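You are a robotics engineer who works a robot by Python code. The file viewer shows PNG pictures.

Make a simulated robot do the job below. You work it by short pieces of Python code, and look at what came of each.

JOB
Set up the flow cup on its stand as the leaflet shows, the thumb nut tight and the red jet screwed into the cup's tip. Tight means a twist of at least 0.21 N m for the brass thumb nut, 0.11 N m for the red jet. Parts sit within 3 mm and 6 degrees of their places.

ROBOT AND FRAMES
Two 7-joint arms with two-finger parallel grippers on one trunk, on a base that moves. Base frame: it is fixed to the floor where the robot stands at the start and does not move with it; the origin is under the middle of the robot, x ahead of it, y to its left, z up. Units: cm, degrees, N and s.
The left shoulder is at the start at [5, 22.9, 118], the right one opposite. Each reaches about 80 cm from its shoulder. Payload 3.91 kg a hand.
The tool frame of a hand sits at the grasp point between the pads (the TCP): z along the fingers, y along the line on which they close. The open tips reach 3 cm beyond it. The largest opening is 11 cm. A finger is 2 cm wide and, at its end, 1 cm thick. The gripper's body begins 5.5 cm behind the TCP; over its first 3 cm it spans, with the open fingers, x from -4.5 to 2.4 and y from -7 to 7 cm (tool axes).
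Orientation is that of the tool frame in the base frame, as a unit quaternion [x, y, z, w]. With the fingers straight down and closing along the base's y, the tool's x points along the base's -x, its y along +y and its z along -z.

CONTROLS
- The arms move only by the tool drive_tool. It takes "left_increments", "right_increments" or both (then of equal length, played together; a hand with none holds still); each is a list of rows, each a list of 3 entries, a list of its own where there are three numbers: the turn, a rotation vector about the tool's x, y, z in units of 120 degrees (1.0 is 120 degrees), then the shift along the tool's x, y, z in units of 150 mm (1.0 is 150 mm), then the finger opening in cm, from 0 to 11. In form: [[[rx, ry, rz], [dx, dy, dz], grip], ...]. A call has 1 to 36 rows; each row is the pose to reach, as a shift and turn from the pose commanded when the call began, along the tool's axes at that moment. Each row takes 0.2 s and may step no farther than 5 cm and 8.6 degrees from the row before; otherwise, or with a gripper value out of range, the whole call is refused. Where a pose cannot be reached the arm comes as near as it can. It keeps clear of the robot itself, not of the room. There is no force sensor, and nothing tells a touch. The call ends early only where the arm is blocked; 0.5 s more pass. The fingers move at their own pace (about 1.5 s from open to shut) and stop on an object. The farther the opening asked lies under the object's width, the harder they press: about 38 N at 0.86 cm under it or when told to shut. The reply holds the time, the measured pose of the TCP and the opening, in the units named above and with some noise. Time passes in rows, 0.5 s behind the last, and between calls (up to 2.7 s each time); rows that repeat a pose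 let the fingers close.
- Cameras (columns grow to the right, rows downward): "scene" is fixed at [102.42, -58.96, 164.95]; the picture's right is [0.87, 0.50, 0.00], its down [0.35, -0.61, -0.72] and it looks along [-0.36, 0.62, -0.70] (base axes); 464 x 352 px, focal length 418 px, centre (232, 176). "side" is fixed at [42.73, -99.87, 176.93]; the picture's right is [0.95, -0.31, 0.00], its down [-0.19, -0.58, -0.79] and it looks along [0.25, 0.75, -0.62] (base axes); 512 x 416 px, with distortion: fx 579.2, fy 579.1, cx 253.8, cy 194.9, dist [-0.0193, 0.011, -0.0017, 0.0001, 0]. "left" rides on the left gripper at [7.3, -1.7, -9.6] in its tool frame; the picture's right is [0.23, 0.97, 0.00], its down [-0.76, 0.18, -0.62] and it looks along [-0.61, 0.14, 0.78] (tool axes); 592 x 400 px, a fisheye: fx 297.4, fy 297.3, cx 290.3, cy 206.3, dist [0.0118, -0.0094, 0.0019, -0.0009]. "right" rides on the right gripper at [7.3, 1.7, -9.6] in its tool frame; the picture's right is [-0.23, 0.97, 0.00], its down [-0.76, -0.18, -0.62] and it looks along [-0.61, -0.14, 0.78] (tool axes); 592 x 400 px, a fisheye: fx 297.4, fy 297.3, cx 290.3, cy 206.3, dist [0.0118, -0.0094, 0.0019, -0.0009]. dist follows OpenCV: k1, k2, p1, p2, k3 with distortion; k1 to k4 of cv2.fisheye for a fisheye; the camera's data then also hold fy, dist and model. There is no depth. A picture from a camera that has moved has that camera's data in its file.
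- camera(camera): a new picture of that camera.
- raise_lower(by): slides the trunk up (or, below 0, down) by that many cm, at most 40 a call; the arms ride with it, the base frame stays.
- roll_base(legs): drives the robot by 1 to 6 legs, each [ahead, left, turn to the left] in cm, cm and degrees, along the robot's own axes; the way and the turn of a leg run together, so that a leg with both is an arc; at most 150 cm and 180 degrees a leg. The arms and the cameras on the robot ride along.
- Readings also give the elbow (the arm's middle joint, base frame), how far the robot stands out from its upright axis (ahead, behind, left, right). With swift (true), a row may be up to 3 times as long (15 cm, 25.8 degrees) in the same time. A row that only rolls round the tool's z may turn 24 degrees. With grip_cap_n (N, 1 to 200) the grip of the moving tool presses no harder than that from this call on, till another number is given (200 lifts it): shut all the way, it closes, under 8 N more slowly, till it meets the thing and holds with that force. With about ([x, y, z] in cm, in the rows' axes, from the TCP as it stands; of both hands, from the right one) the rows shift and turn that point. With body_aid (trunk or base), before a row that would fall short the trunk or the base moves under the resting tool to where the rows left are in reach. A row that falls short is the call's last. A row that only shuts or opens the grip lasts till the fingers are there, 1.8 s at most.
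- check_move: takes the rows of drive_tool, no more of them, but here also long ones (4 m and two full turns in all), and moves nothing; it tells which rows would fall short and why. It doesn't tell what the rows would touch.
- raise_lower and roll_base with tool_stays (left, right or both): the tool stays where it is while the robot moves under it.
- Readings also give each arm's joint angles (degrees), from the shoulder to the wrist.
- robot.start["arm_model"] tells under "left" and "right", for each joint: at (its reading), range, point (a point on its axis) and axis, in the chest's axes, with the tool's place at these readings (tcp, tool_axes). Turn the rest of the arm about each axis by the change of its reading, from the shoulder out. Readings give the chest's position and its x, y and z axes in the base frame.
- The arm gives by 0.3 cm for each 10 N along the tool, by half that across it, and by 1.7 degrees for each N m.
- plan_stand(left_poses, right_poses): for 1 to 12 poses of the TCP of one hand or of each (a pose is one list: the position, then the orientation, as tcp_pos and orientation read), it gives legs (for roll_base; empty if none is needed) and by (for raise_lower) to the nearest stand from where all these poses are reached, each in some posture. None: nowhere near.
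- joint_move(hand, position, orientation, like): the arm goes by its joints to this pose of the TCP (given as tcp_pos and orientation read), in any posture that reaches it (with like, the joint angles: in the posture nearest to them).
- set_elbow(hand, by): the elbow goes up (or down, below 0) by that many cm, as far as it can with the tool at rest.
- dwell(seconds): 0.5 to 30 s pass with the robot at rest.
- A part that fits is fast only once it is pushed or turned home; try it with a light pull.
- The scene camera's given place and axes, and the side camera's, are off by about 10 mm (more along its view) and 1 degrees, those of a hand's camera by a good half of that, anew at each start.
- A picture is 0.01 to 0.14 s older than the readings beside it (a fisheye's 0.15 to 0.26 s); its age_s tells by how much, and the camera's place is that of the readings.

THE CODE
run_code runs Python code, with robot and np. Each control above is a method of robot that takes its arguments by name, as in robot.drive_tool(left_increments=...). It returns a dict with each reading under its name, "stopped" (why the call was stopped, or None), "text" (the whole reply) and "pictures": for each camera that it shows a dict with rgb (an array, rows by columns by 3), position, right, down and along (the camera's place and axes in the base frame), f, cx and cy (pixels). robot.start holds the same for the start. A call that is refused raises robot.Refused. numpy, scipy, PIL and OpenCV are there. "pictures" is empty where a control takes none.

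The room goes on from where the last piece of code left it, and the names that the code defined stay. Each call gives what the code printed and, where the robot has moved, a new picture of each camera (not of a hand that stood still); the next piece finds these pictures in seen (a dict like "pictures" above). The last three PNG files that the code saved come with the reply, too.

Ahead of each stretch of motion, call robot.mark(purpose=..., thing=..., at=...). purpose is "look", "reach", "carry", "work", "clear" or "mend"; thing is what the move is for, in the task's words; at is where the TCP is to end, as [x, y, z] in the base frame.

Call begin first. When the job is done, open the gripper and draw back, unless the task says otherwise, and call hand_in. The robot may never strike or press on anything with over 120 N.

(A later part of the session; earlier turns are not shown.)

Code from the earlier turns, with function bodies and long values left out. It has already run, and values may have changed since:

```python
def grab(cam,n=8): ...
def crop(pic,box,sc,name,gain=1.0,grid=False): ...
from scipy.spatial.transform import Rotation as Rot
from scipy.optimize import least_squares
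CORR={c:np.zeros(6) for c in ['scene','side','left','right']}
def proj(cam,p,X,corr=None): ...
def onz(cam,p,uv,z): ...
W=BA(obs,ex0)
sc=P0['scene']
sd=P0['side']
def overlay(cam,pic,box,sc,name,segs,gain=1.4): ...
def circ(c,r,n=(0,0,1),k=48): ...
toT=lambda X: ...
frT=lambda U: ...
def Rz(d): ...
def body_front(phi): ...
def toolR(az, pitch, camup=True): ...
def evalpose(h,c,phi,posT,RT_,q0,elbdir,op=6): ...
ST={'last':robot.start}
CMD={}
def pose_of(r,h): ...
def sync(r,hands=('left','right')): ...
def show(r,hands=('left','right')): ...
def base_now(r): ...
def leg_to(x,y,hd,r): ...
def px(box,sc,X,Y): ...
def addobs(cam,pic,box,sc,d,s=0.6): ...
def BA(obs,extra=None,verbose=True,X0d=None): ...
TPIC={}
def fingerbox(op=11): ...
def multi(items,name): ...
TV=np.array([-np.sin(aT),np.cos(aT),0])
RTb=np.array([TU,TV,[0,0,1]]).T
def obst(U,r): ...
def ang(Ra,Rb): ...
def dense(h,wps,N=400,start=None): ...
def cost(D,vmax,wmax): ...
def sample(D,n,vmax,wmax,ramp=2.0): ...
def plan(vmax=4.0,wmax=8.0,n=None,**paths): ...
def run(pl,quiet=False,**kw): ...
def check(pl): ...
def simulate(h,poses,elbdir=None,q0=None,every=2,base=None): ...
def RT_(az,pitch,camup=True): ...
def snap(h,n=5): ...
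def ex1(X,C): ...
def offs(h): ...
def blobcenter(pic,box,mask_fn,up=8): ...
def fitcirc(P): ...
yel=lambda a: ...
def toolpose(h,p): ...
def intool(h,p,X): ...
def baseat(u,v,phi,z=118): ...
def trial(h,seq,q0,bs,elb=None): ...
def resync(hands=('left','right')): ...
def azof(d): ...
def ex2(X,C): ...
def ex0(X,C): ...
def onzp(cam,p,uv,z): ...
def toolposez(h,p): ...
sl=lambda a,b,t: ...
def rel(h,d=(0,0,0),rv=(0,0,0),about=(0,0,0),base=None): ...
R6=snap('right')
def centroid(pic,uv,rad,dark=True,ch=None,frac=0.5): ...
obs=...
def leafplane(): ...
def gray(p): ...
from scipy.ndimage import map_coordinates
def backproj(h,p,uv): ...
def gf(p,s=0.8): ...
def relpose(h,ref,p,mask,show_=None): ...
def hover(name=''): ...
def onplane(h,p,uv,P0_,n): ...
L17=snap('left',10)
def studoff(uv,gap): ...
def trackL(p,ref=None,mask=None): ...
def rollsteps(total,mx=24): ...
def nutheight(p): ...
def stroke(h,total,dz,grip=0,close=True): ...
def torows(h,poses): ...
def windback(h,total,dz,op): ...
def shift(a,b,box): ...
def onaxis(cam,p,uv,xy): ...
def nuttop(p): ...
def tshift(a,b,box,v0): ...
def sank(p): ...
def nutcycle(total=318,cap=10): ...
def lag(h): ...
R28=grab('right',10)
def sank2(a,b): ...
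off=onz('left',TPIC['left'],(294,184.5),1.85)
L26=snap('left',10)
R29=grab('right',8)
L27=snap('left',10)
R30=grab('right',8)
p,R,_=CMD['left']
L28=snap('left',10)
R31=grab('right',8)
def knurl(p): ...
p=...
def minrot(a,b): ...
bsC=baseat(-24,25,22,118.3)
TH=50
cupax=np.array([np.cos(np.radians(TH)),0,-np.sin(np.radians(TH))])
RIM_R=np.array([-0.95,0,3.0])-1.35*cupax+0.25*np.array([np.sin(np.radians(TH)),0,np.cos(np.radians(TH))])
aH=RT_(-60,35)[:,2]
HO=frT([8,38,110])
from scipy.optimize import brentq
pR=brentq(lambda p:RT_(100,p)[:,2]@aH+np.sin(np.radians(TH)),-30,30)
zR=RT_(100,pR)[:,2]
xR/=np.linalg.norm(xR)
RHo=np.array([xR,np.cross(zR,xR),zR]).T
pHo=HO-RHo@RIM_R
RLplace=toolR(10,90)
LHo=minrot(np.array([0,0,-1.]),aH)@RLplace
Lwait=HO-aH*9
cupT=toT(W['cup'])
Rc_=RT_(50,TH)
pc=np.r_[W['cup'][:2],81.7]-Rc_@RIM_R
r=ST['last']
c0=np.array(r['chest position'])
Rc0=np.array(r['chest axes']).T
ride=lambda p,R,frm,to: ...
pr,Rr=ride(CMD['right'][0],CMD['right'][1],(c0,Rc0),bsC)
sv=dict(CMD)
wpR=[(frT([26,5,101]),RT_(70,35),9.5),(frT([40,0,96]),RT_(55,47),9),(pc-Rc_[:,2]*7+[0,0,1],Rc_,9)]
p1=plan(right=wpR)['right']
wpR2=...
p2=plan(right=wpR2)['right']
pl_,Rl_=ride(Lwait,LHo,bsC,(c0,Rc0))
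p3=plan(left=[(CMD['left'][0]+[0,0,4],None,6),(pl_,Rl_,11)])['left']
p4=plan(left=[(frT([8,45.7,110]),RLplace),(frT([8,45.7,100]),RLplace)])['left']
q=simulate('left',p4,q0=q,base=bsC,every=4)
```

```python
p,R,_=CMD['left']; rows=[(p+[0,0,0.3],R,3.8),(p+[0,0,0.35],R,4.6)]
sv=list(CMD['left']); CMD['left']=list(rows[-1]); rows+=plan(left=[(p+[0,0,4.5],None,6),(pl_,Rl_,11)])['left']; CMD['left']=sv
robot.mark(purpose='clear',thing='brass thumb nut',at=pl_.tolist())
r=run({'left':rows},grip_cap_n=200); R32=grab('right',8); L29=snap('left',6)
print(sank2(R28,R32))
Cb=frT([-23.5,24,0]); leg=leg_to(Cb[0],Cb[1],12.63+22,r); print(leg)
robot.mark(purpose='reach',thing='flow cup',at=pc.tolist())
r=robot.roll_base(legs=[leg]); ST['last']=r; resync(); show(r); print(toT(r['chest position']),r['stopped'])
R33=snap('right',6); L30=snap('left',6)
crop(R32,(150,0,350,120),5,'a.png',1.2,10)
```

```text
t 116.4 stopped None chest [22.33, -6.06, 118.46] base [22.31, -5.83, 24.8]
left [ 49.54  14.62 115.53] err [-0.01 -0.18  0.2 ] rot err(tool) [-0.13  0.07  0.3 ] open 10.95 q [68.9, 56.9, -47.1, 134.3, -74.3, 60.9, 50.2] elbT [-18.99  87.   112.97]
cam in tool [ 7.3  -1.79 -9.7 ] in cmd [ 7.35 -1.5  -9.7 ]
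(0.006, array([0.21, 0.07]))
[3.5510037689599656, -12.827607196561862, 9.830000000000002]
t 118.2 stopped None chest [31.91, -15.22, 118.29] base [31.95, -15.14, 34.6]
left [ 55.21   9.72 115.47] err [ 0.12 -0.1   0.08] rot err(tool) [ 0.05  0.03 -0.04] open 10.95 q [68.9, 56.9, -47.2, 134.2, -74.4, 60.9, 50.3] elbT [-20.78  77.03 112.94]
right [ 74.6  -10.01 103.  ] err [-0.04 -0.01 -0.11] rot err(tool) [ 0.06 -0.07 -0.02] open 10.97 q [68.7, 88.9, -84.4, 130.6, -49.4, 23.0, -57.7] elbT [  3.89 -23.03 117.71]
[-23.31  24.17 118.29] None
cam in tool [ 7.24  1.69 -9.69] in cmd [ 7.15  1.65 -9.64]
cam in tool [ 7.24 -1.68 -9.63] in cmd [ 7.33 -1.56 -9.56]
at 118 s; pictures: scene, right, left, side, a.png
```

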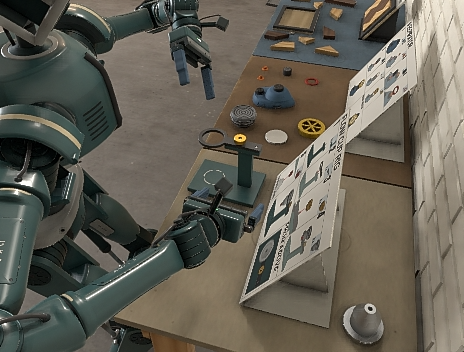

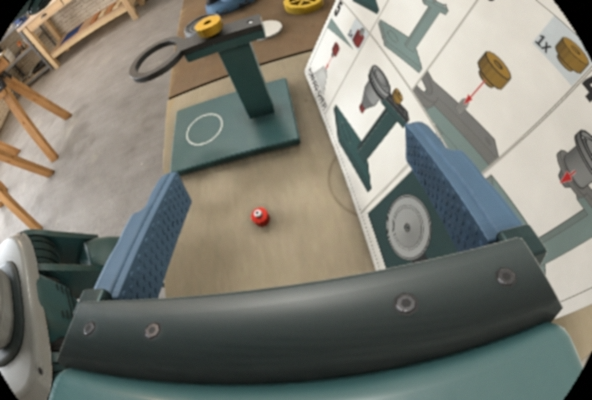

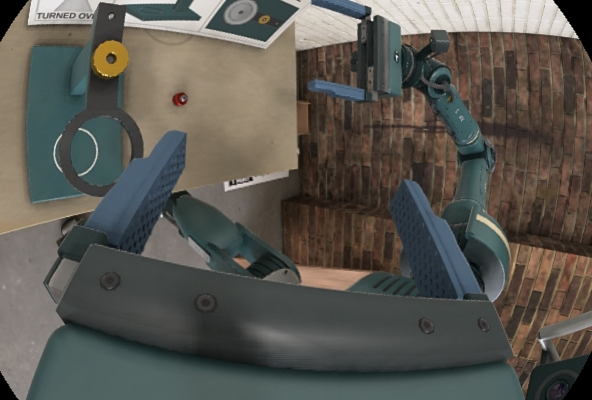

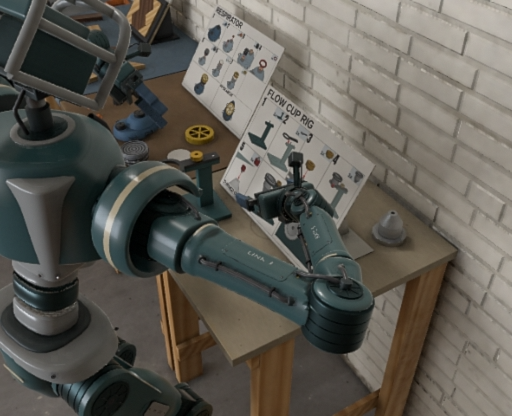

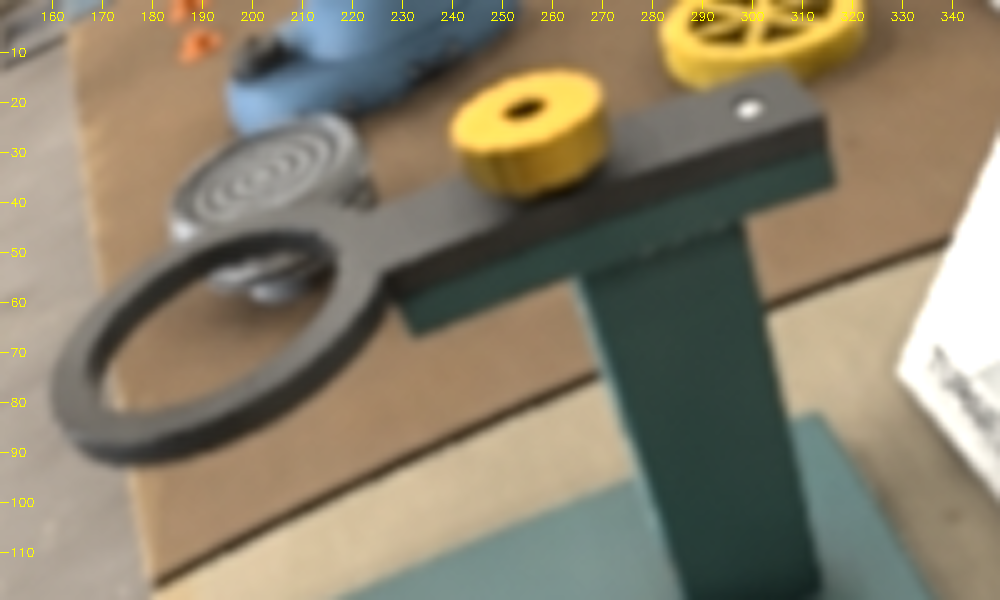

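```python
Rc_=RT_(56,TH); pc=np.r_[W['cup'][:2],81.7]-Rc_@RIM_R
pre=pc-Rc_[:,2]*6.5+[0,0,0.3]
wpR=[(frT([23,5,101]),RT_(74,34),10),(frT([35,-2,97]),RT_(62,45),9),(frT([44.5,1.5,93]),Rc_,8.5),(pre,Rc_,8.5)]
p1=plan(right=wpR)['right']; q=simulate('right',p1+[(pc,Rc_,8)],every=1); print(); simulate('right',p1+[(pc,Rc_,8)],(0,-1,-0.3),every=3)
print(robot.check_move(right_increments=torows('right',p1+[((pre+pc)/2,Rc_,8),(pc,Rc_,8)]))['text'])
```

```text
0 [ 19.  19. 103.] [ 69.  91. -85. 131. -48.  24. -59.] 0.0 {'leaf': 8.7} [  3. -23. 118.]
1 [ 19.  16. 103.] [ 68.  96. -85. 132. -43.  26. -64.] 0.0 {'leaf': 8.6} [  0. -24. 119.]
2 [ 20.  12. 102.] [ 69. 102. -86. 130. -39.  30. -70.] 0.0 {'leaf': 8.0} [ -3. -25. 120.]
3 [ 21.   9. 102.] [ 69. 106. -87. 127. -37.  34. -73.] 0.0 {'leaf': 7.0} [ -5. -26. 121.]
4 [ 23.   5. 101.] [ 69. 108. -87. 122. -37.  36. -74.] 0.0 {'leaf': 6.6} [ -5. -26. 121.]
5 [ 26.   3. 100.] [ 67. 106. -85. 117. -40.  38. -71.] 0.0 {'leaf': 7.2} [ -4. -26. 121.]
6 [29.  1. 99.] [ 66. 103. -84. 110. -42.  40. -67.] 0.0 {'leaf': 8.8} [ -3. -25. 121.]
7 [32. -1. 98.] [ 65.  99. -82. 103. -46.  41. -64.] 0.0 {'leaf': 8.0} [ -1. -25. 120.]
8 [35. -2. 97.] [ 64.  93. -80.  95. -51.  43. -59.] 0.0 {'leaf': 7.4} [  2. -24. 119.]
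9 [39. -2. 95.] [ 64.  86. -79.  87. -55.  44. -56.] 0.0 {'leaf': 7.2} [  5. -22. 117.]
10 [42. -0. 94.] [ 65.  79. -79.  80. -60.  45. -52.] 0.0 {'leaf': 7.9} [  8. -20. 115.]
11 [45.  2. 93.] [ 67.  72. -80.  74. -65.  45. -47.] 0.0 {'leaf': 6.7} [ 11. -18. 114.]
12 [47.  5. 92.] [ 68.  66. -80.  70. -67.  45. -44.] 0.0 {'leaf': 4.8, 'strut': 8.2, 'table': 8.1} [ 13. -16. 113.]
13 [48.  8. 91.] [ 69.  62. -81.  68. -70.  44. -42.] 0.0 {'leaf': 3.2, 'strut': 6.0, 'wall': 8.4, 'table': 7.7} [ 14. -14. 113.]
14 [48.  9. 91.] [ 69.  61. -81.  67. -70.  44. -41.] 0.0 {'leaf': 2.7, 'strut': 5.3, 'wall': 8.2, 'table': 7.6} [ 15. -13. 113.]
15 [50. 13. 86.] [ 65.  49. -81.  53. -67.  41. -48.] 0.0 {'leaf': 5.0, 'strut': 3.7, 'wall': 6.0, 'table': 2.3} [ 17.  -8. 110.]

0 [ 19.  19. 103.] [ 125.   92. -141.  131.  -51.   25.  -57.] 0.0 {'leaf': 8.7} [  3. -23. 117.]
3 [ 21.   9. 102.] [ 130.  115. -133.  127.  -63.   51.  -52.] 0.0 {'leaf': 7.0} [ -7. -25. 110.]
6 [29.  1. 99.] [ 140.  113. -138.  110.  -70.   59.  -50.] 0.0 {'leaf': 8.8} [ -5. -24. 109.]
9 [39. -2. 95.] [ 169.  112. -146.   91.  -83.   65.  -46.] 14.3 {} [  1. -22. 108.]
12 [47.  5. 92.] [ 50.  62. -52.  70. -82.  53. -41.] 0.0 {'leaf': 4.8, 'strut': 8.2, 'table': 8.1} [ 12. -15. 109.]
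15 [50. 13. 86.] [ 59.  48. -65.  53. -79.  46. -45.] 0.0 {'leaf': 5.0, 'strut': 3.7, 'wall': 6.0, 'table': 2.3} [ 16.  -8. 107.]
every row is in reach
at 118 s; pictures: scene, side
```

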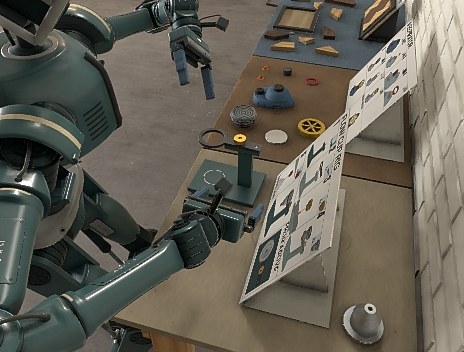

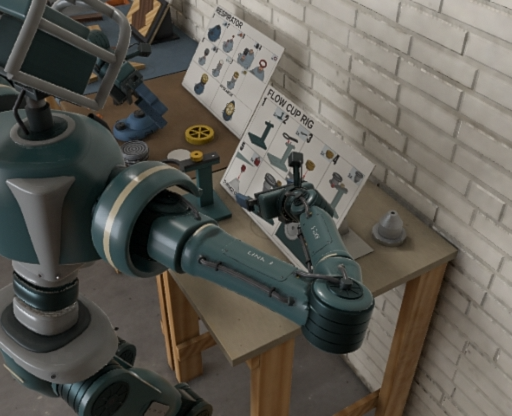

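```python
dh=RT_(56,0)[:,2]; pre=pc-5.5*dh+[0,0,2.2]
wpR=[(frT([23,5,101]),RT_(74,34),10),(frT([35,-2,96]),RT_(62,45),9),(frT([43.5,1.5,91]),Rc_,8.5),(pre,Rc_,8.5)]
pl=plan(right=wpR); q=simulate('right',pl['right'],every=2)
r=run(pl); R34=snap('right',10)
crop(R34,(160,0,420,240),5,'a.png',1.2,10)
```

```text
0 [ 19.  19. 103.] [ 69.  91. -84. 131. -48.  24. -59.] 0.0 {'leaf': 8.7} [  3. -23. 118.]
2 [ 20.  12. 103.] [ 69. 102. -86. 130. -39.  30. -70.] 0.0 {'leaf': 8.1} [ -2. -25. 120.]
4 [ 23.   5. 101.] [ 69. 108. -87. 123. -37.  36. -74.] 0.0 {'leaf': 6.6} [ -5. -26. 121.]
6 [28.  1. 99.] [ 66. 103. -84. 110. -42.  39. -68.] 0.0 {'leaf': 8.6} [ -3. -25. 121.]
8 [35. -2. 96.] [ 64.  94. -82.  96. -49.  42. -62.] 0.0 {'leaf': 7.3} [  2. -24. 119.]
10 [41. -0. 93.] [ 64.  80. -81.  82. -58.  42. -54.] 0.0 {'leaf': 7.8, 'table': 8.9} [  7. -21. 116.]
12 [46.  5. 89.] [ 66.  67. -83.  70. -64.  41. -48.] 0.0 {'leaf': 5.7, 'strut': 8.6, 'table': 5.6} [ 12. -16. 113.]
14 [47.  8. 88.] [ 67.  61. -83.  66. -66.  40. -45.] 0.0 {'leaf': 4.2, 'strut': 5.6, 'wall': 8.9, 'table': 4.5} [ 14. -14. 112.]
t 121.7 stopped None chest [31.81, -15.27, 118.15] base [31.97, -15.16, 34.6]
right [104.4  -15.72  88.11] err [ 0.14 -0.15 -0.05] rot err(tool) [ 0.09  0.12 -0.  ] open 8.46 q [68.8, 61.0, -86.8, 65.9, -63.7, 39.2, -46.4] elbT [ 14.3  -13.53 112.3 ]
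cam in tool [ 7.19  1.72 -9.57] in cmd [ 7.07  1.92 -9.6 ]
at 122 s; pictures: scene, right, side, a.png
```

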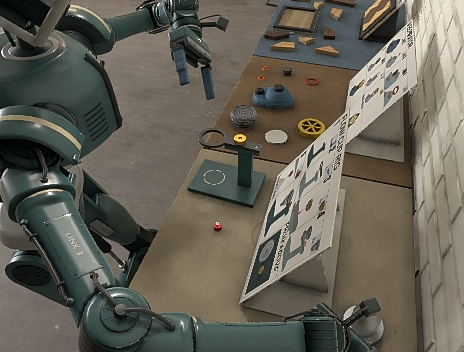

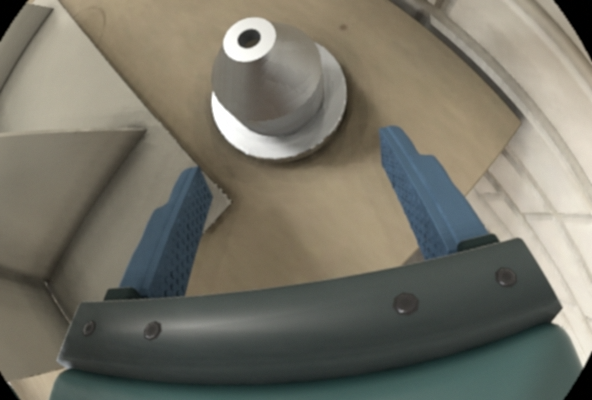

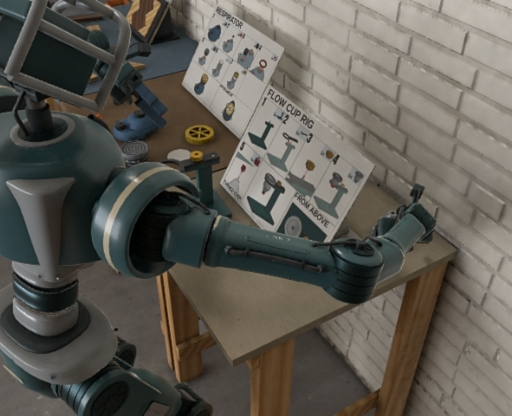

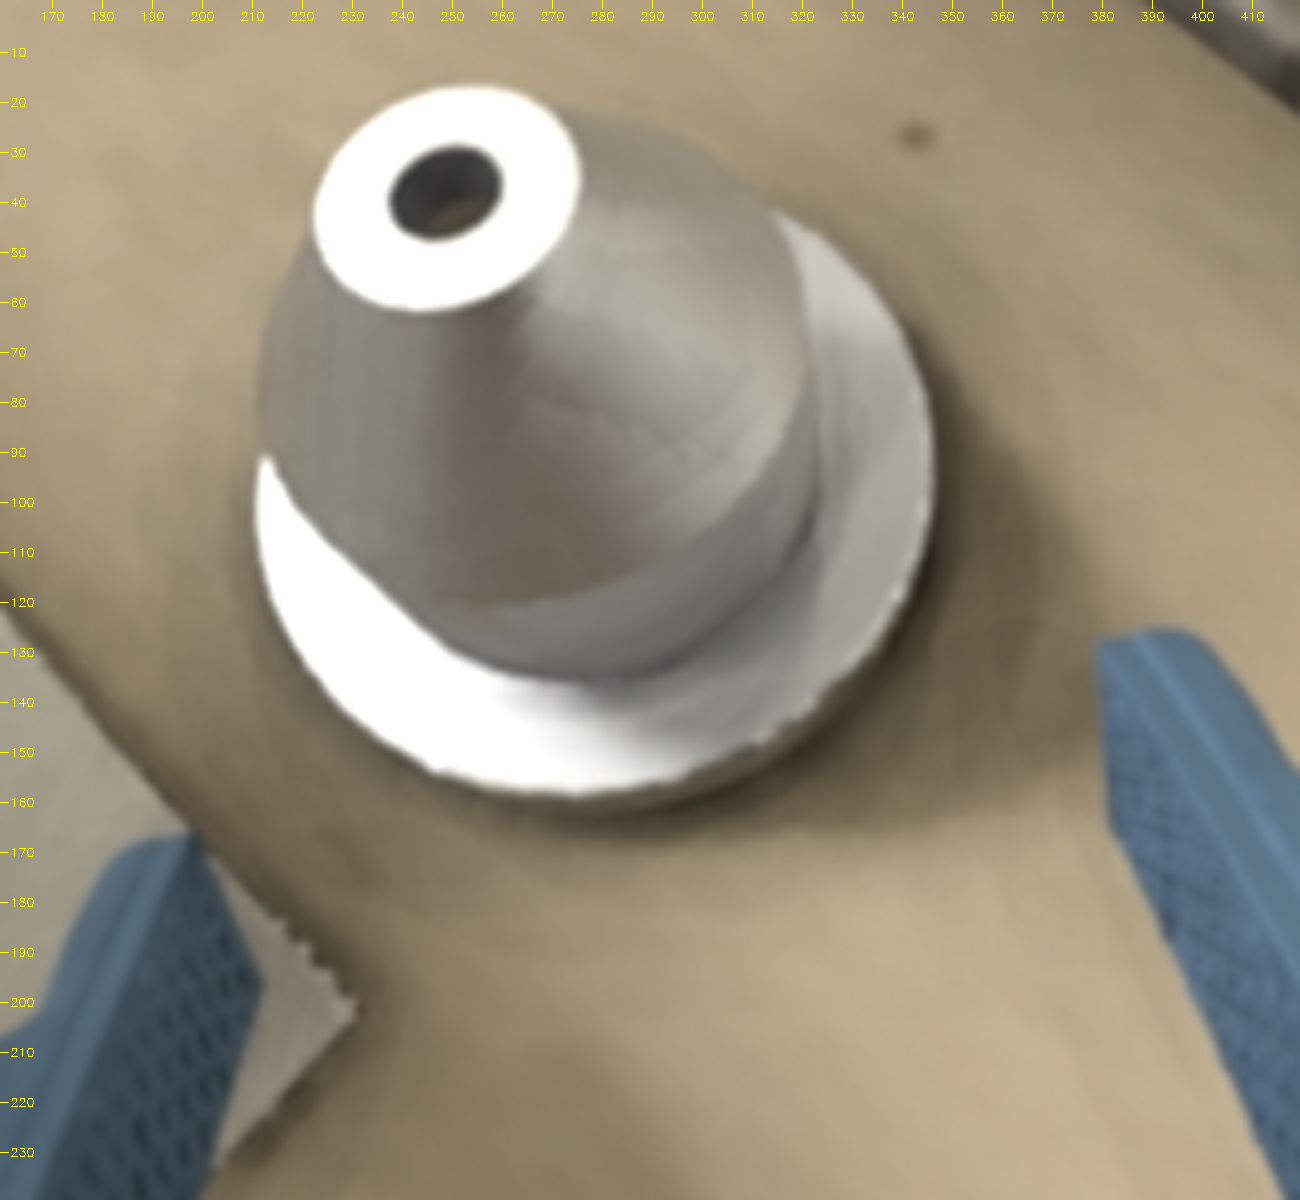

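```python
addobs('right',R34,(160,0),5,dict(cup=(446,193),lBB=(359,1010),spD=(916,136)),0.5)
addobs('scene',sc,(300,180),6,dict(spD=(572,909)),0.5); addobs('side',sd,(290,140),6,dict(spD=(701,509)),0.6)
NZ={id(p):p['nz'].copy() for p in (R6,L17)}; W_old={k:v.copy() for k,v in W.items()}; CORR_old={k:v.copy() for k,v in CORR.items()}
def ex3(X,C): return np.r_[ex2(X,C),(X['spD'][2]-X['spA'][2])/0.05]
BA(obs,ex3,verbose=['cup','lBB','spD','spA','stud','jet'])
P=lambda pts,box,sc_:np.array([px(box,sc_,*a) for a in pts])
feats=[('right',R34,'fl',P([(257,520),(275,620),(340,712),(430,770),(560,795),(700,772),(800,717),(885,632),(928,530),(932,440),(900,330),(840,252),(780,212)],(160,0),5)),
('right',R34,'b0',P([(450,652),(520,677),(600,682),(700,650),(770,590),(815,520)],(160,0),5)),
('right',R34,'sh',P([(480,606),(560,598),(650,568),(740,505),(795,425),(808,340),(790,240),(720,160),(620,118),(260,380),(280,290)],(160,0),5)),
('right',R34,'tip',P([(315,215),(345,290),(420,311),(510,285),(570,220),(578,160),(540,105),(470,86),(390,105),(335,155)],(160,0),5)),
('right',R34,'hole',P([(389,200),(410,235),(445,241),(485,222),(503,185),(485,152),(455,144),(410,163)],(160,0),5)),
('side',sd,'fl',P([(492,548),(520,597),(600,621),(670,600),(698,560),(680,518),(525,500)],(290,140),6)),
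('side',sd,'rim',P([(530,620),(600,640),(660,630),(695,595)],(290,140),6)),
('side',sd,'sh',P([(536,500),(560,533),(610,545),(660,532),(678,500)],(290,140),6)),
('side',sd,'b0',P([(545,578),(600,597),(655,585)],(290,140),6)),
('scene',sc,'fl',P([(258,845),(275,790),(320,757),(300,930),(370,972),(440,978),(490,940),(503,890)],(300,180),6))]
def cupres(v):
    c=v[:2]; M=dict(fl=(v[2],v[3]),b0=(v[4],v[3]),sh=(v[4],v[5]),tip=(v[6],v[7]),hole=(v[8],v[7]),rim=(v[2],81.66)); out=[]
    for cam,p,k,uv in feats:
        X=onzp(cam,p,uv,M[k][1]); e=np.linalg.norm(X[:,:2]-c-(v[9:11] if cam=='side' else v[11:13] if cam=='scene' else 0),axis=1)-M[k][0]; out.append(e/(0.05 if cam=='right' else 0.12))
    return np.r_[np.concatenate(out),v[9:]/0.1,(v[7]-W['cup'][2])/0.15]
so=least_squares(cupres,[106.8,-9.3,4.2,82.7,2.8,85.3,1.1,88.7,0.45,0,0,0,0]); CUP=so.x; print(CUP,np.sqrt(np.mean(so.fun**2)))
tp,tR=toolposez('right',R34); print(R34['nz'],tp-CMD['right'][0],(np.r_[CUP[:2],81.66]-tp)@tR,RIM_R)
```

```text
scene [ 0.47  0.91 -0.08 -0.18  0.38 -0.11] +- [0.17 0.21 0.15 0.41 0.32 0.19]
side [ 0.08 -0.44 -0.72  0.08  0.35 -0.81] +- [0.19 0.15 0.13 0.38 0.47 0.31]
left [-0.12  0.28 -0.48 -0.53 -0.18 -0.12] +- [0.11 0.09 0.1  0.03 0.03 0.05]
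right [-0.61  0.47  0.16 -0.04 -0.29  0.67] +- [0.14 0.13 0.1  0.05 0.04 0.06]
cup [106.73  -9.06  88.89] +- [0.07 0.24 0.33] [('sc', [0.1, -0.3]), ('si', [0.0, -0.0]), ('ri', [0.0, 0.0])]
lBB [100.76 -13.14  81.9 ] +- [0.08 0.08 0.14] [('sc', [-0.3, 0.0]), ('si', [0.2, -0.0]), ('ri', [-0.0, -0.0])]
spD [113.13  -6.85  81.65] +- [0.09 0.1  0.1 ] [('ri', [0.1, -0.0]), ('sc', [-0.2, -0.1]), ('si', [0.1, -0.1])]
spA [ 64.06 -23.66  81.65] +- [0.06 0.08 0.09] [('ri', [0.1, -0.0]), ('le', [0.1, 0.1]), ('ri', [-0.1, -0.1]), ('le', [-0.2, 0.1]), ('ri', [0.1, 0.0]), ('si', [0.1, 0.3])]
stud [64.56 14.2  98.43] +- [0.06 0.05 0.09] [('sc', [0.0, 0.9]), ('si', [-0.1, 1.0]), ('le', [0.4, -0.1]), ('le', [0.2, -0.9]), ('ri', [0.1, -0.2])]
jet [67.05 -1.63 83.61] +- [0.06 0.06 0.1 ] [('sc', [-0.0, 0.5]), ('si', [-0.0, 0.5]), ('ri', [-0.1, 0.3]), ('le', [-0.4, 0.5]), ('le', [0.4, -0.2]), ('ri', [0.3, -0.7]), ('le', [-0.0, 0.4]), ('ri', [-0.1, 0.1]), ('le', [0.2, -0.4]), ('ri', [0.2, -0.2]), ('ri', [-0.4, 0.2])]
[106.73  -9.     4.21  82.72   2.88  85.82   1.15  88.84   0.49   0.01  -0.03   0.06  -0.04] 0.8527564630460356
[ 0.    0.01  0.01  0.02 -0.    0.  ] [ 0.26 -0.12 -0.03] [ 1.22 -0.35  9.48] [-1.63  0.    4.19]
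at 122 s; pictures: none, as the robot has not moved
```

```python
fw=np.array([np.sin(np.radians(TH)),0,np.cos(np.radians(TH))]); RIM_R=np.array([-0.95,0,3.0])-1.55*cupax+0.15*fw
Xt=(np.r_[CUP[:2],81.66]-tp)@tR; p,R,_=CMD['right']; g=p+R@(Xt-RIM_R); print(g)
pl=plan(right=[(0.35*p+0.65*g+[0,0,0.5],None,8.2),(g,None,7.4)],vmax=2.0); pl['right'].append((g,R,0))
r=run(pl,grip_cap_n=30); R35=snap('right',10); pm,Rm=offs('right'); print(pm-g)
def cupmodel(rim,ax): return [(circ(rim+ax*z,r_,ax),(255,255,0)) for z,r_ in ((0,4.21),(1.05,4.21),(1.05,2.88),(4.15,2.88),(7.18,1.15),(7.18,0.49))]
TPIC['right']['rgb']=R35['rgb']; axR=toolposez('right',R35)[1].T@np.array([0,0,1.]); print(axR,cupax)
overlay('right',TPIC['right'],(160,60,420,300),4,'a.png',cupmodel(RIM_R,cupax),1.0)
```

```text
[106.   -10.15  86.14]
t 124.5 stopped None chest [31.78, -15.27, 118.15] base [31.97, -15.16, 34.6]
right [106.19 -10.28  86.21] err [ 0.19 -0.13  0.07] rot err(tool) [-0.11  0.44 -0.04] open 5.54 q [68.3, 49.5, -85.8, 53.7, -63.6, 39.3, -47.9] elbT [ 16.86  -8.45 110.33]
cam in tool [ 7.14  1.45 -9.6 ] in cmd [ 7.07  1.65 -9.74]
[-0.01 -0.02  0.09]
[ 0.65 -0.   -0.76] [ 0.64  0.   -0.77]
at 125 s; pictures: scene, right, side, a.png
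```

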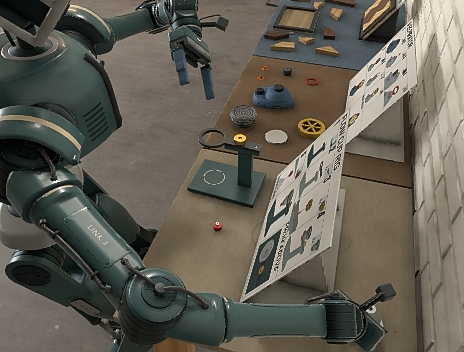

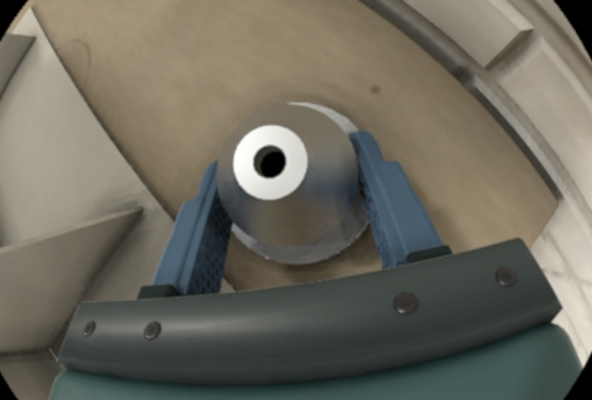

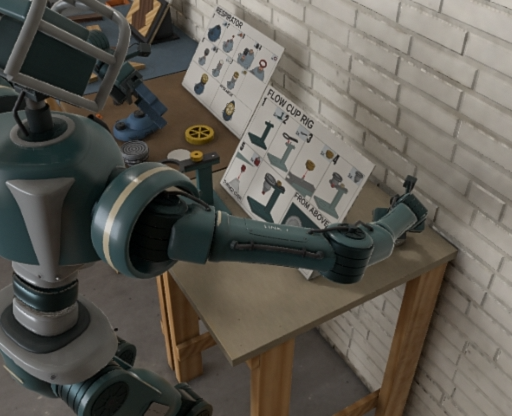

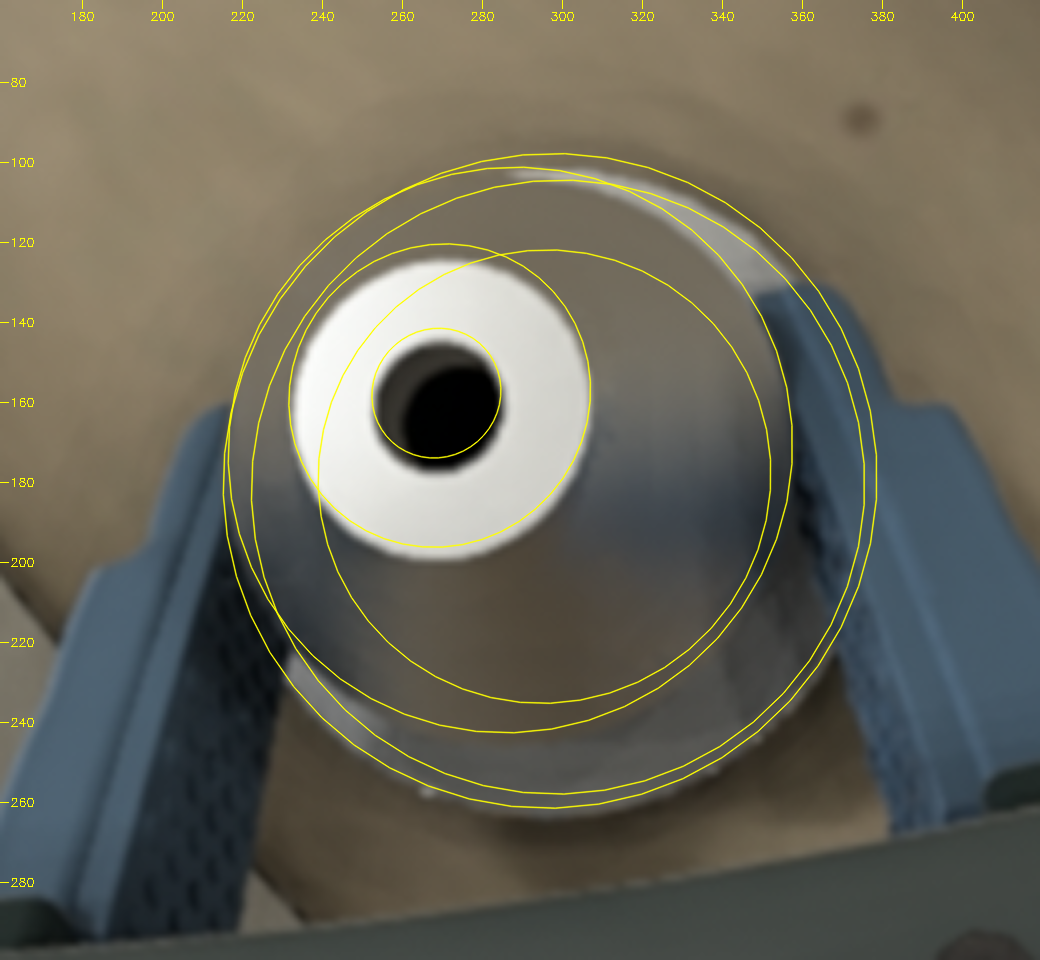

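```python
RIM_R=RIM_R-0.12*fw; cupax=axR*[1,0,1]/np.linalg.norm(axR*[1,0,1])
aH=CMD['left'][1][:,2]; HO=CMD['left'][0]+8.0*aH; print(toT(HO),RTb.T@aH)
pR=brentq(lambda p:RT_(100,p)[:,2]@aH-cupax[2],-30,30); zR=RT_(100,pR)[:,2]
xR=(aH-zR*(aH@zR)); xR/=np.linalg.norm(xR); RHo=np.array([xR,np.cross(zR,xR),zR]).T; pHo=HO-RHo@RIM_R
p,R,_=CMD['right']
wpR2=[(p+[0,0,2.5]-1.5*dh,None),(frT([44,0,91]),None),(frT([31,-3,98]),sl(Rc_,RHo,0.2)),(frT([18,13,106]),sl(Rc_,RHo,0.65)),(pHo,RHo)]
pl=plan(right=wpR2); print(len(pl['right'])); q=simulate('right',pl['right'],every=3)
cl=[min(min(v.min() for v in obst(toT(np.vstack([circ(pp+RR@RIM_R,4.2,RR@cupax),pp+RR@(RIM_R+7.2*cupax)])),np.zeros(50)).values()),9) for pp,RR,g in pl['right']]; print(np.round(cl,1))
t=robot.check_move(right_increments=torows('right',pl['right']))['text']; print(t)
if 'every row is in reach' in t and min(cl[3:])>2:
    robot.mark(purpose='carry',thing='flow cup',at=pHo.tolist())
    r=run(pl); R36=snap('right',8); L31=snap('left',8)
    TPIC['right']['rgb']=R36['rgb']; overlay('right',TPIC['right'],(160,60,420,300),4,'a.png',cupmodel(RIM_R,cupax),1.0)
    tp,tR=toolpose('right',R36); overlay('left',L31,(160,0,440,260),4,'b.png',cupmodel(tp+tR@RIM_R,tR@cupax),1.0)
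```

```text
[  8.09  37.86 110.81] [ 0.41 -0.71 -0.57]
24
0 [50. 13. 87.] [ 69.  51. -87.  56. -65.  40. -46.] 0.0 {'leaf': 4.5, 'strut': 5.0, 'wall': 8.1, 'table': 3.4} [ 17.  -9. 111.]
3 [46.  3. 90.] [ 69.  68. -85.  70. -62.  42. -49.] 0.0 {'leaf': 6.4, 'table': 6.5} [ 12. -16. 113.]
6 [38. -3. 94.] [ 70.  85. -85.  84. -56.  53. -41.] 0.0 {} [  5. -22. 117.]
9 [29. -2. 99.] [ 73.  97. -82.  99. -51.  65. -20.] 0.0 {} [  0. -24. 119.]
12 [ 23.   3. 103.] [ 73.  98. -80. 107. -42.  70.   4.] 0.0 {} [ -0. -25. 119.]
15 [ 19.  11. 105.] [ 73.  95. -80. 116. -32.  63.  26.] 0.0 {} [  1. -24. 119.]
18 [ 15.  19. 107.] [ 71.  89. -82. 127. -22.  46.  42.] 0.0 {} [  4. -23. 118.]
21 [ 11.  30. 109.] [ 67.  72. -83. 135. -12.  17.  52.] 0.0 {} [ 10. -18. 114.]
23 [ 10.  34. 109.] [ 62.  64. -81. 136.  -8.   7.  52.] 0.0 {} [ 13. -15. 111.]
[1.6 3.6 4.3 4.7 5.5 6.6 8.  7.7 7.4 7.4 7.6 8.2 9.  9.  9.  9.  9.  9.  9.  9.  9.  9.  9.  9. ]
every row is in reach
t 129.8 stopped None chest [31.81, -15.17, 118.27] base [31.97, -15.17, 34.6]
right [ 62.17   1.29 109.31] err [ 0.21 -0.13  0.17] rot err(tool) [0.25 0.09 0.14] open 5.54 q [61.5, 63.7, -79.9, 135.3, -8.9, 7.0, 53.1] elbT [ 12.58 -15.06 111.36]
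cam in tool [ 7.29  1.71 -9.47] in cmd [ 7.19  1.57 -9.68]
cam in tool [ 7.22 -1.81 -9.61] in cmd [ 7.32 -1.61 -9.48]
at 130 s; pictures: scene, right, side, a.png, b.png
```

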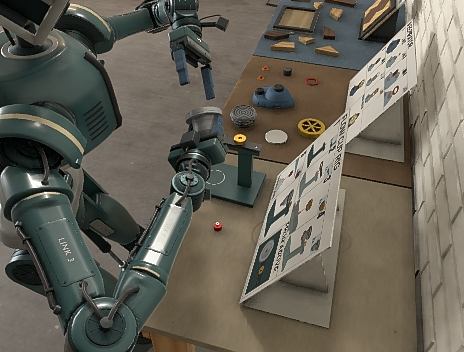

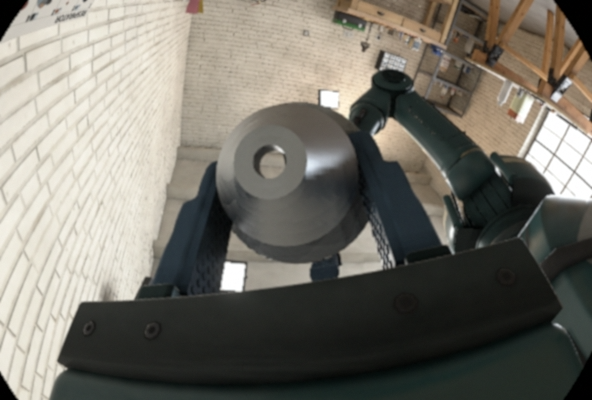

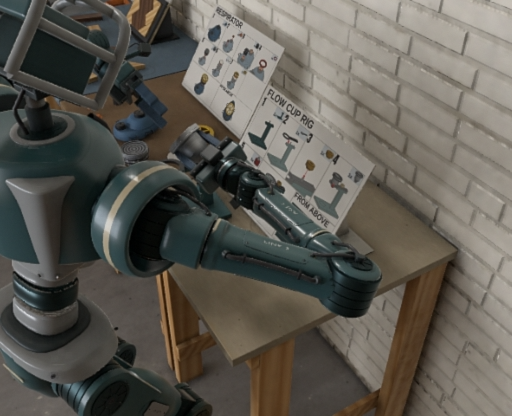

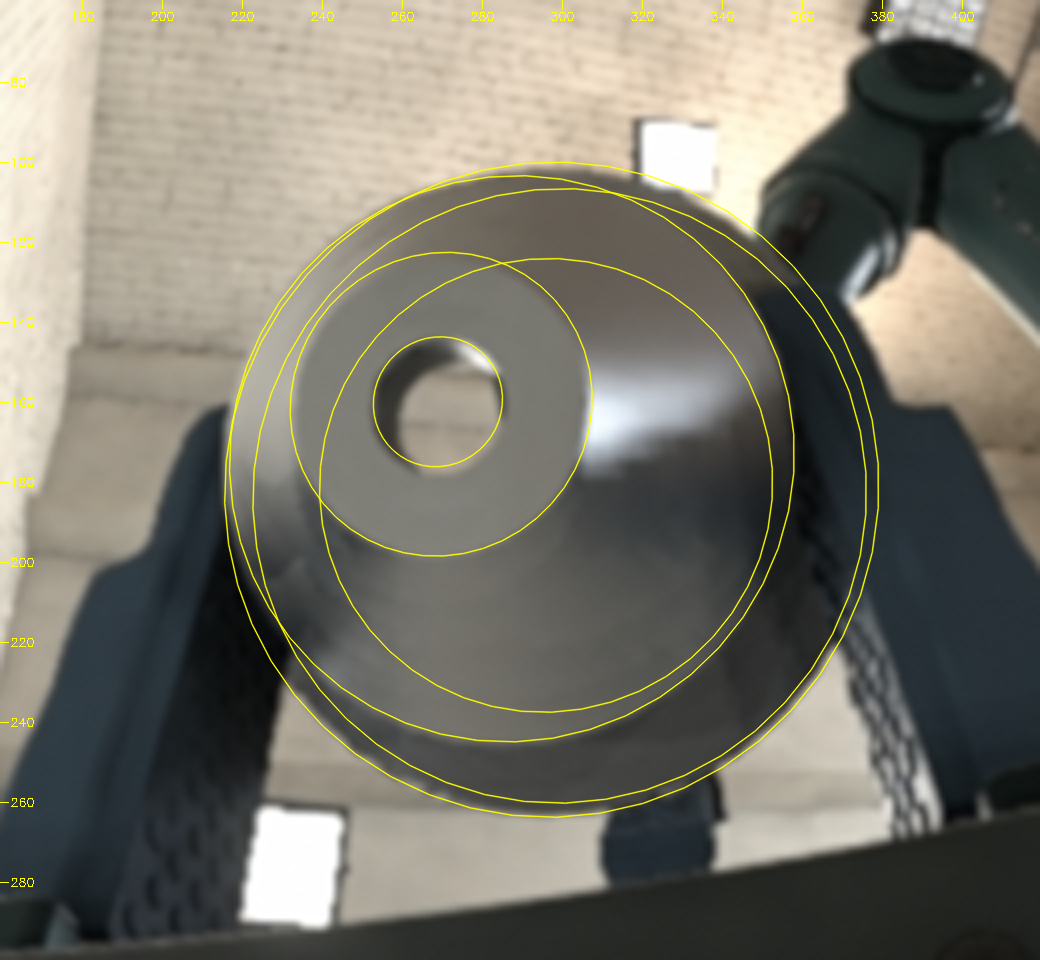

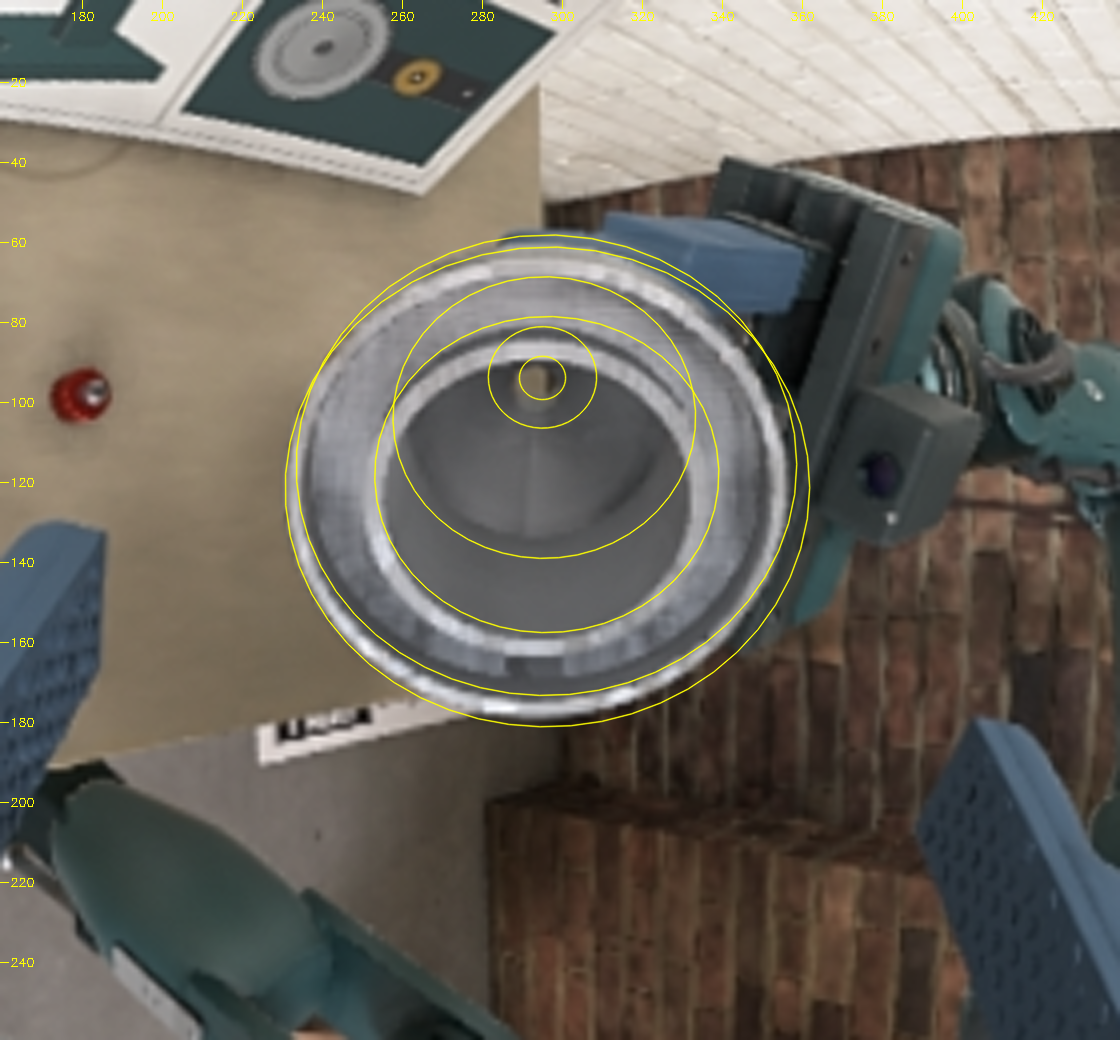

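```python
TPIC['left']['rgb']=L31['rgb']
tpl,tRl=toolpose('left',L31); print('by right arm',(tp+tR@RIM_R-tpl)@tRl,tRl.T@tR@cupax)
crop(L31,(220,45,375,195),8,'a.png',1.1,10)
```

```text
by right arm [0.23 0.08 8.08] [-0.  0.  1.]
at 130 s; pictures: a.png
```

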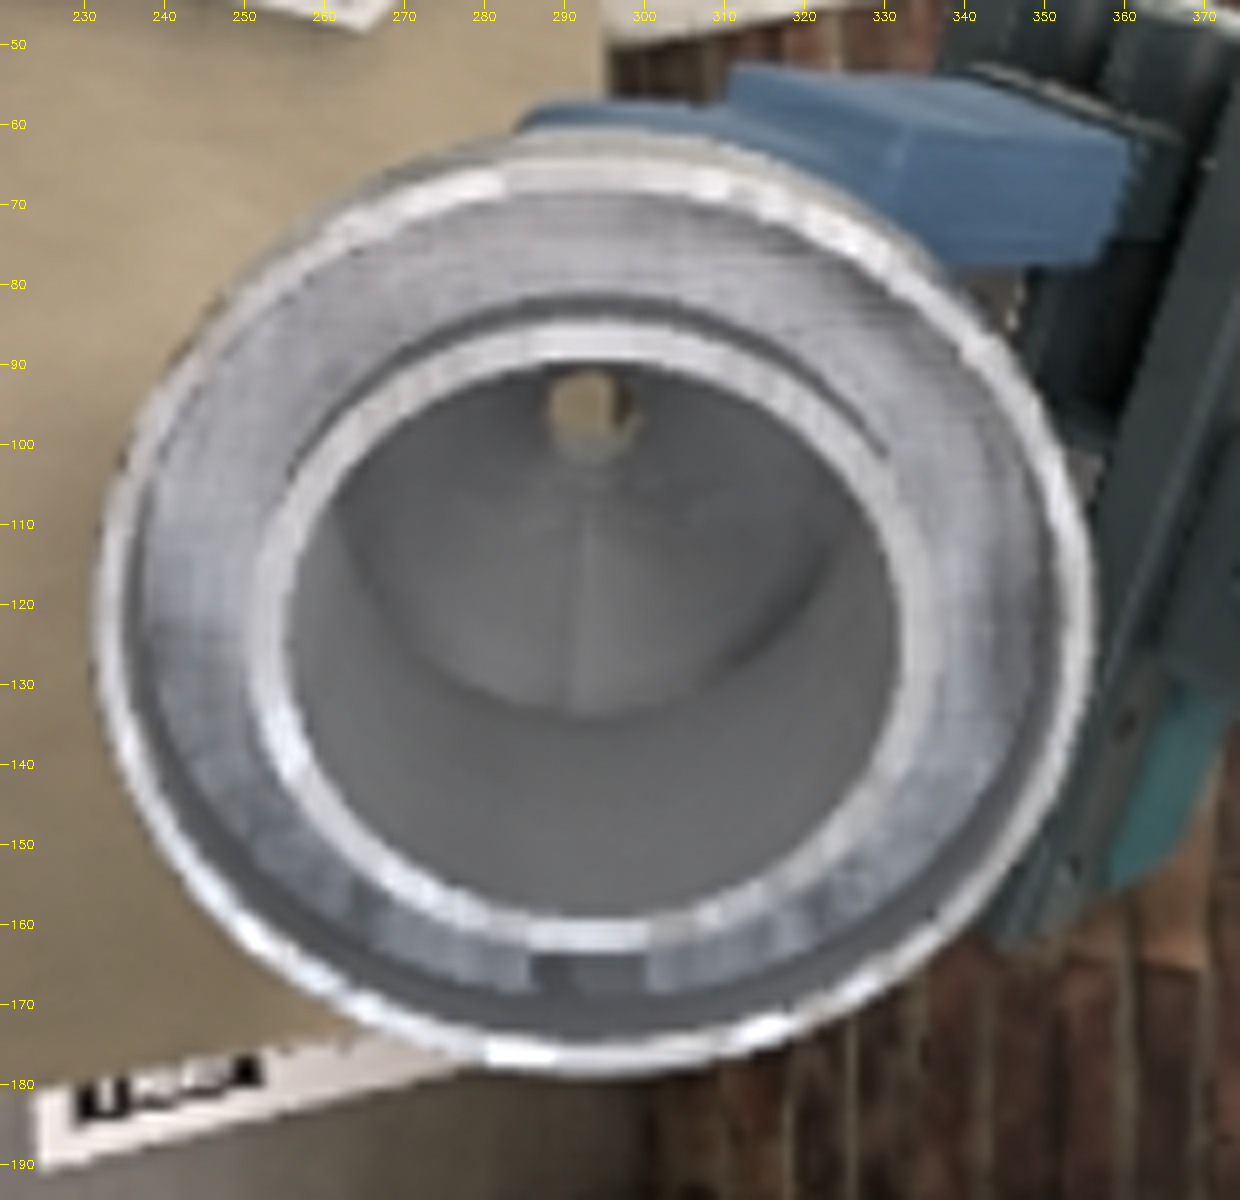

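```python
rim=P([(92,620),(120,770),(210,915),(380,1040),(590,1078),(800,1035),(985,915),(1070,770),(1097,620),(1065,455),(960,305),(800,195),(600,157),(400,195),(230,310),(125,470)],(220,45),8)
for z in (7.9,8.1,8.3,8.5,8.7):
    X=onz('left',TPIC['left'],rim,z); c_,r_=fitcirc(X); print(z,c_,round(r_,3),np.std(np.linalg.norm(X[:,:2]-c_,axis=1)).round(3), 'tip hole',onz('left',TPIC['left'],(293.3,93.5),z+7.1))
```

```text
7.9 [ 0.24 -0.07] 3.995 0.023 tip hole [ 0.28 -0.08 15.  ]
8.1 [ 0.16 -0.05] 4.041 0.023 tip hole [ 0.22 -0.06 15.2 ]
8.3 [ 0.08 -0.03] 4.087 0.023 tip hole [ 0.16 -0.05 15.4 ]
8.5 [-0.01 -0.01] 4.133 0.024 tip hole [ 0.1  -0.03 15.6 ]
8.7 [-0.09  0.02] 4.179 0.024 tip hole [ 0.04 -0.01 15.8 ]
at 130 s; pictures: none, as the robot has not moved
```

```python
g,_=rel('left',(0.1,-0.02,6.5)); R=CMD['left'][1]
robot.mark(purpose='reach',thing='flow cup',at=g.tolist())
pl=plan(left=[(g,None,9.6)],vmax=2.0); pl['left'].append((g,R,0))
r=run(pl,grip_cap_n=30); show(r,['right']); L32=snap('left',8); R37=snap('right',6)
TPIC['left']['rgb']=L32['rgb']; RIM_L=np.array([0,0,1.75])
def cupmodel(rim,ax): return [(circ(rim+ax*z,r_,ax),(255,255,0)) for z,r_ in ((0,4.12),(1.05,4.12),(0,2.85),(4.15,2.85),(7.18,1.15),(7.18,0.49))]
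overlay('left',TPIC['left'],(170,60,430,300),4,'a.png',cupmodel(RIM_L,np.array([0,0,1.])),1.0)
crop(R37,(160,60,440,300),4,'b.png',1.3,10)
```

```text
t 132.2 stopped None chest [31.82, -15.16, 118.27] base [31.97, -15.16, 34.6]
left [ 58.92   5.78 111.84] err [ 0.11 -0.18  0.14] rot err(tool) [ 0.28 -0.23  0.05] open 8.1 q [67.9, 46.7, -55.7, 133.0, -89.1, 58.3, 57.2] elbT [-15.95  75.17 111.05]
t 132.2 stopped None chest [31.82, -15.16, 118.27] base [31.97, -15.16, 34.6]
right [ 62.2    1.27 109.32] err [ 0.24 -0.15  0.18] rot err(tool) [0.33 0.06 0.08] open 5.54 q [61.4, 63.8, -79.7, 135.2, -8.8, 7.1, 53.0] elbT [ 12.58 -15.06 111.36]
cam in tool [ 7.3  -1.78 -9.76] in cmd [ 7.44 -1.51 -9.64]
cam in tool [ 7.29  1.69 -9.46] in cmd [ 7.19  1.53 -9.7 ]
at 132 s; pictures: scene, left, side, a.png, b.png
```

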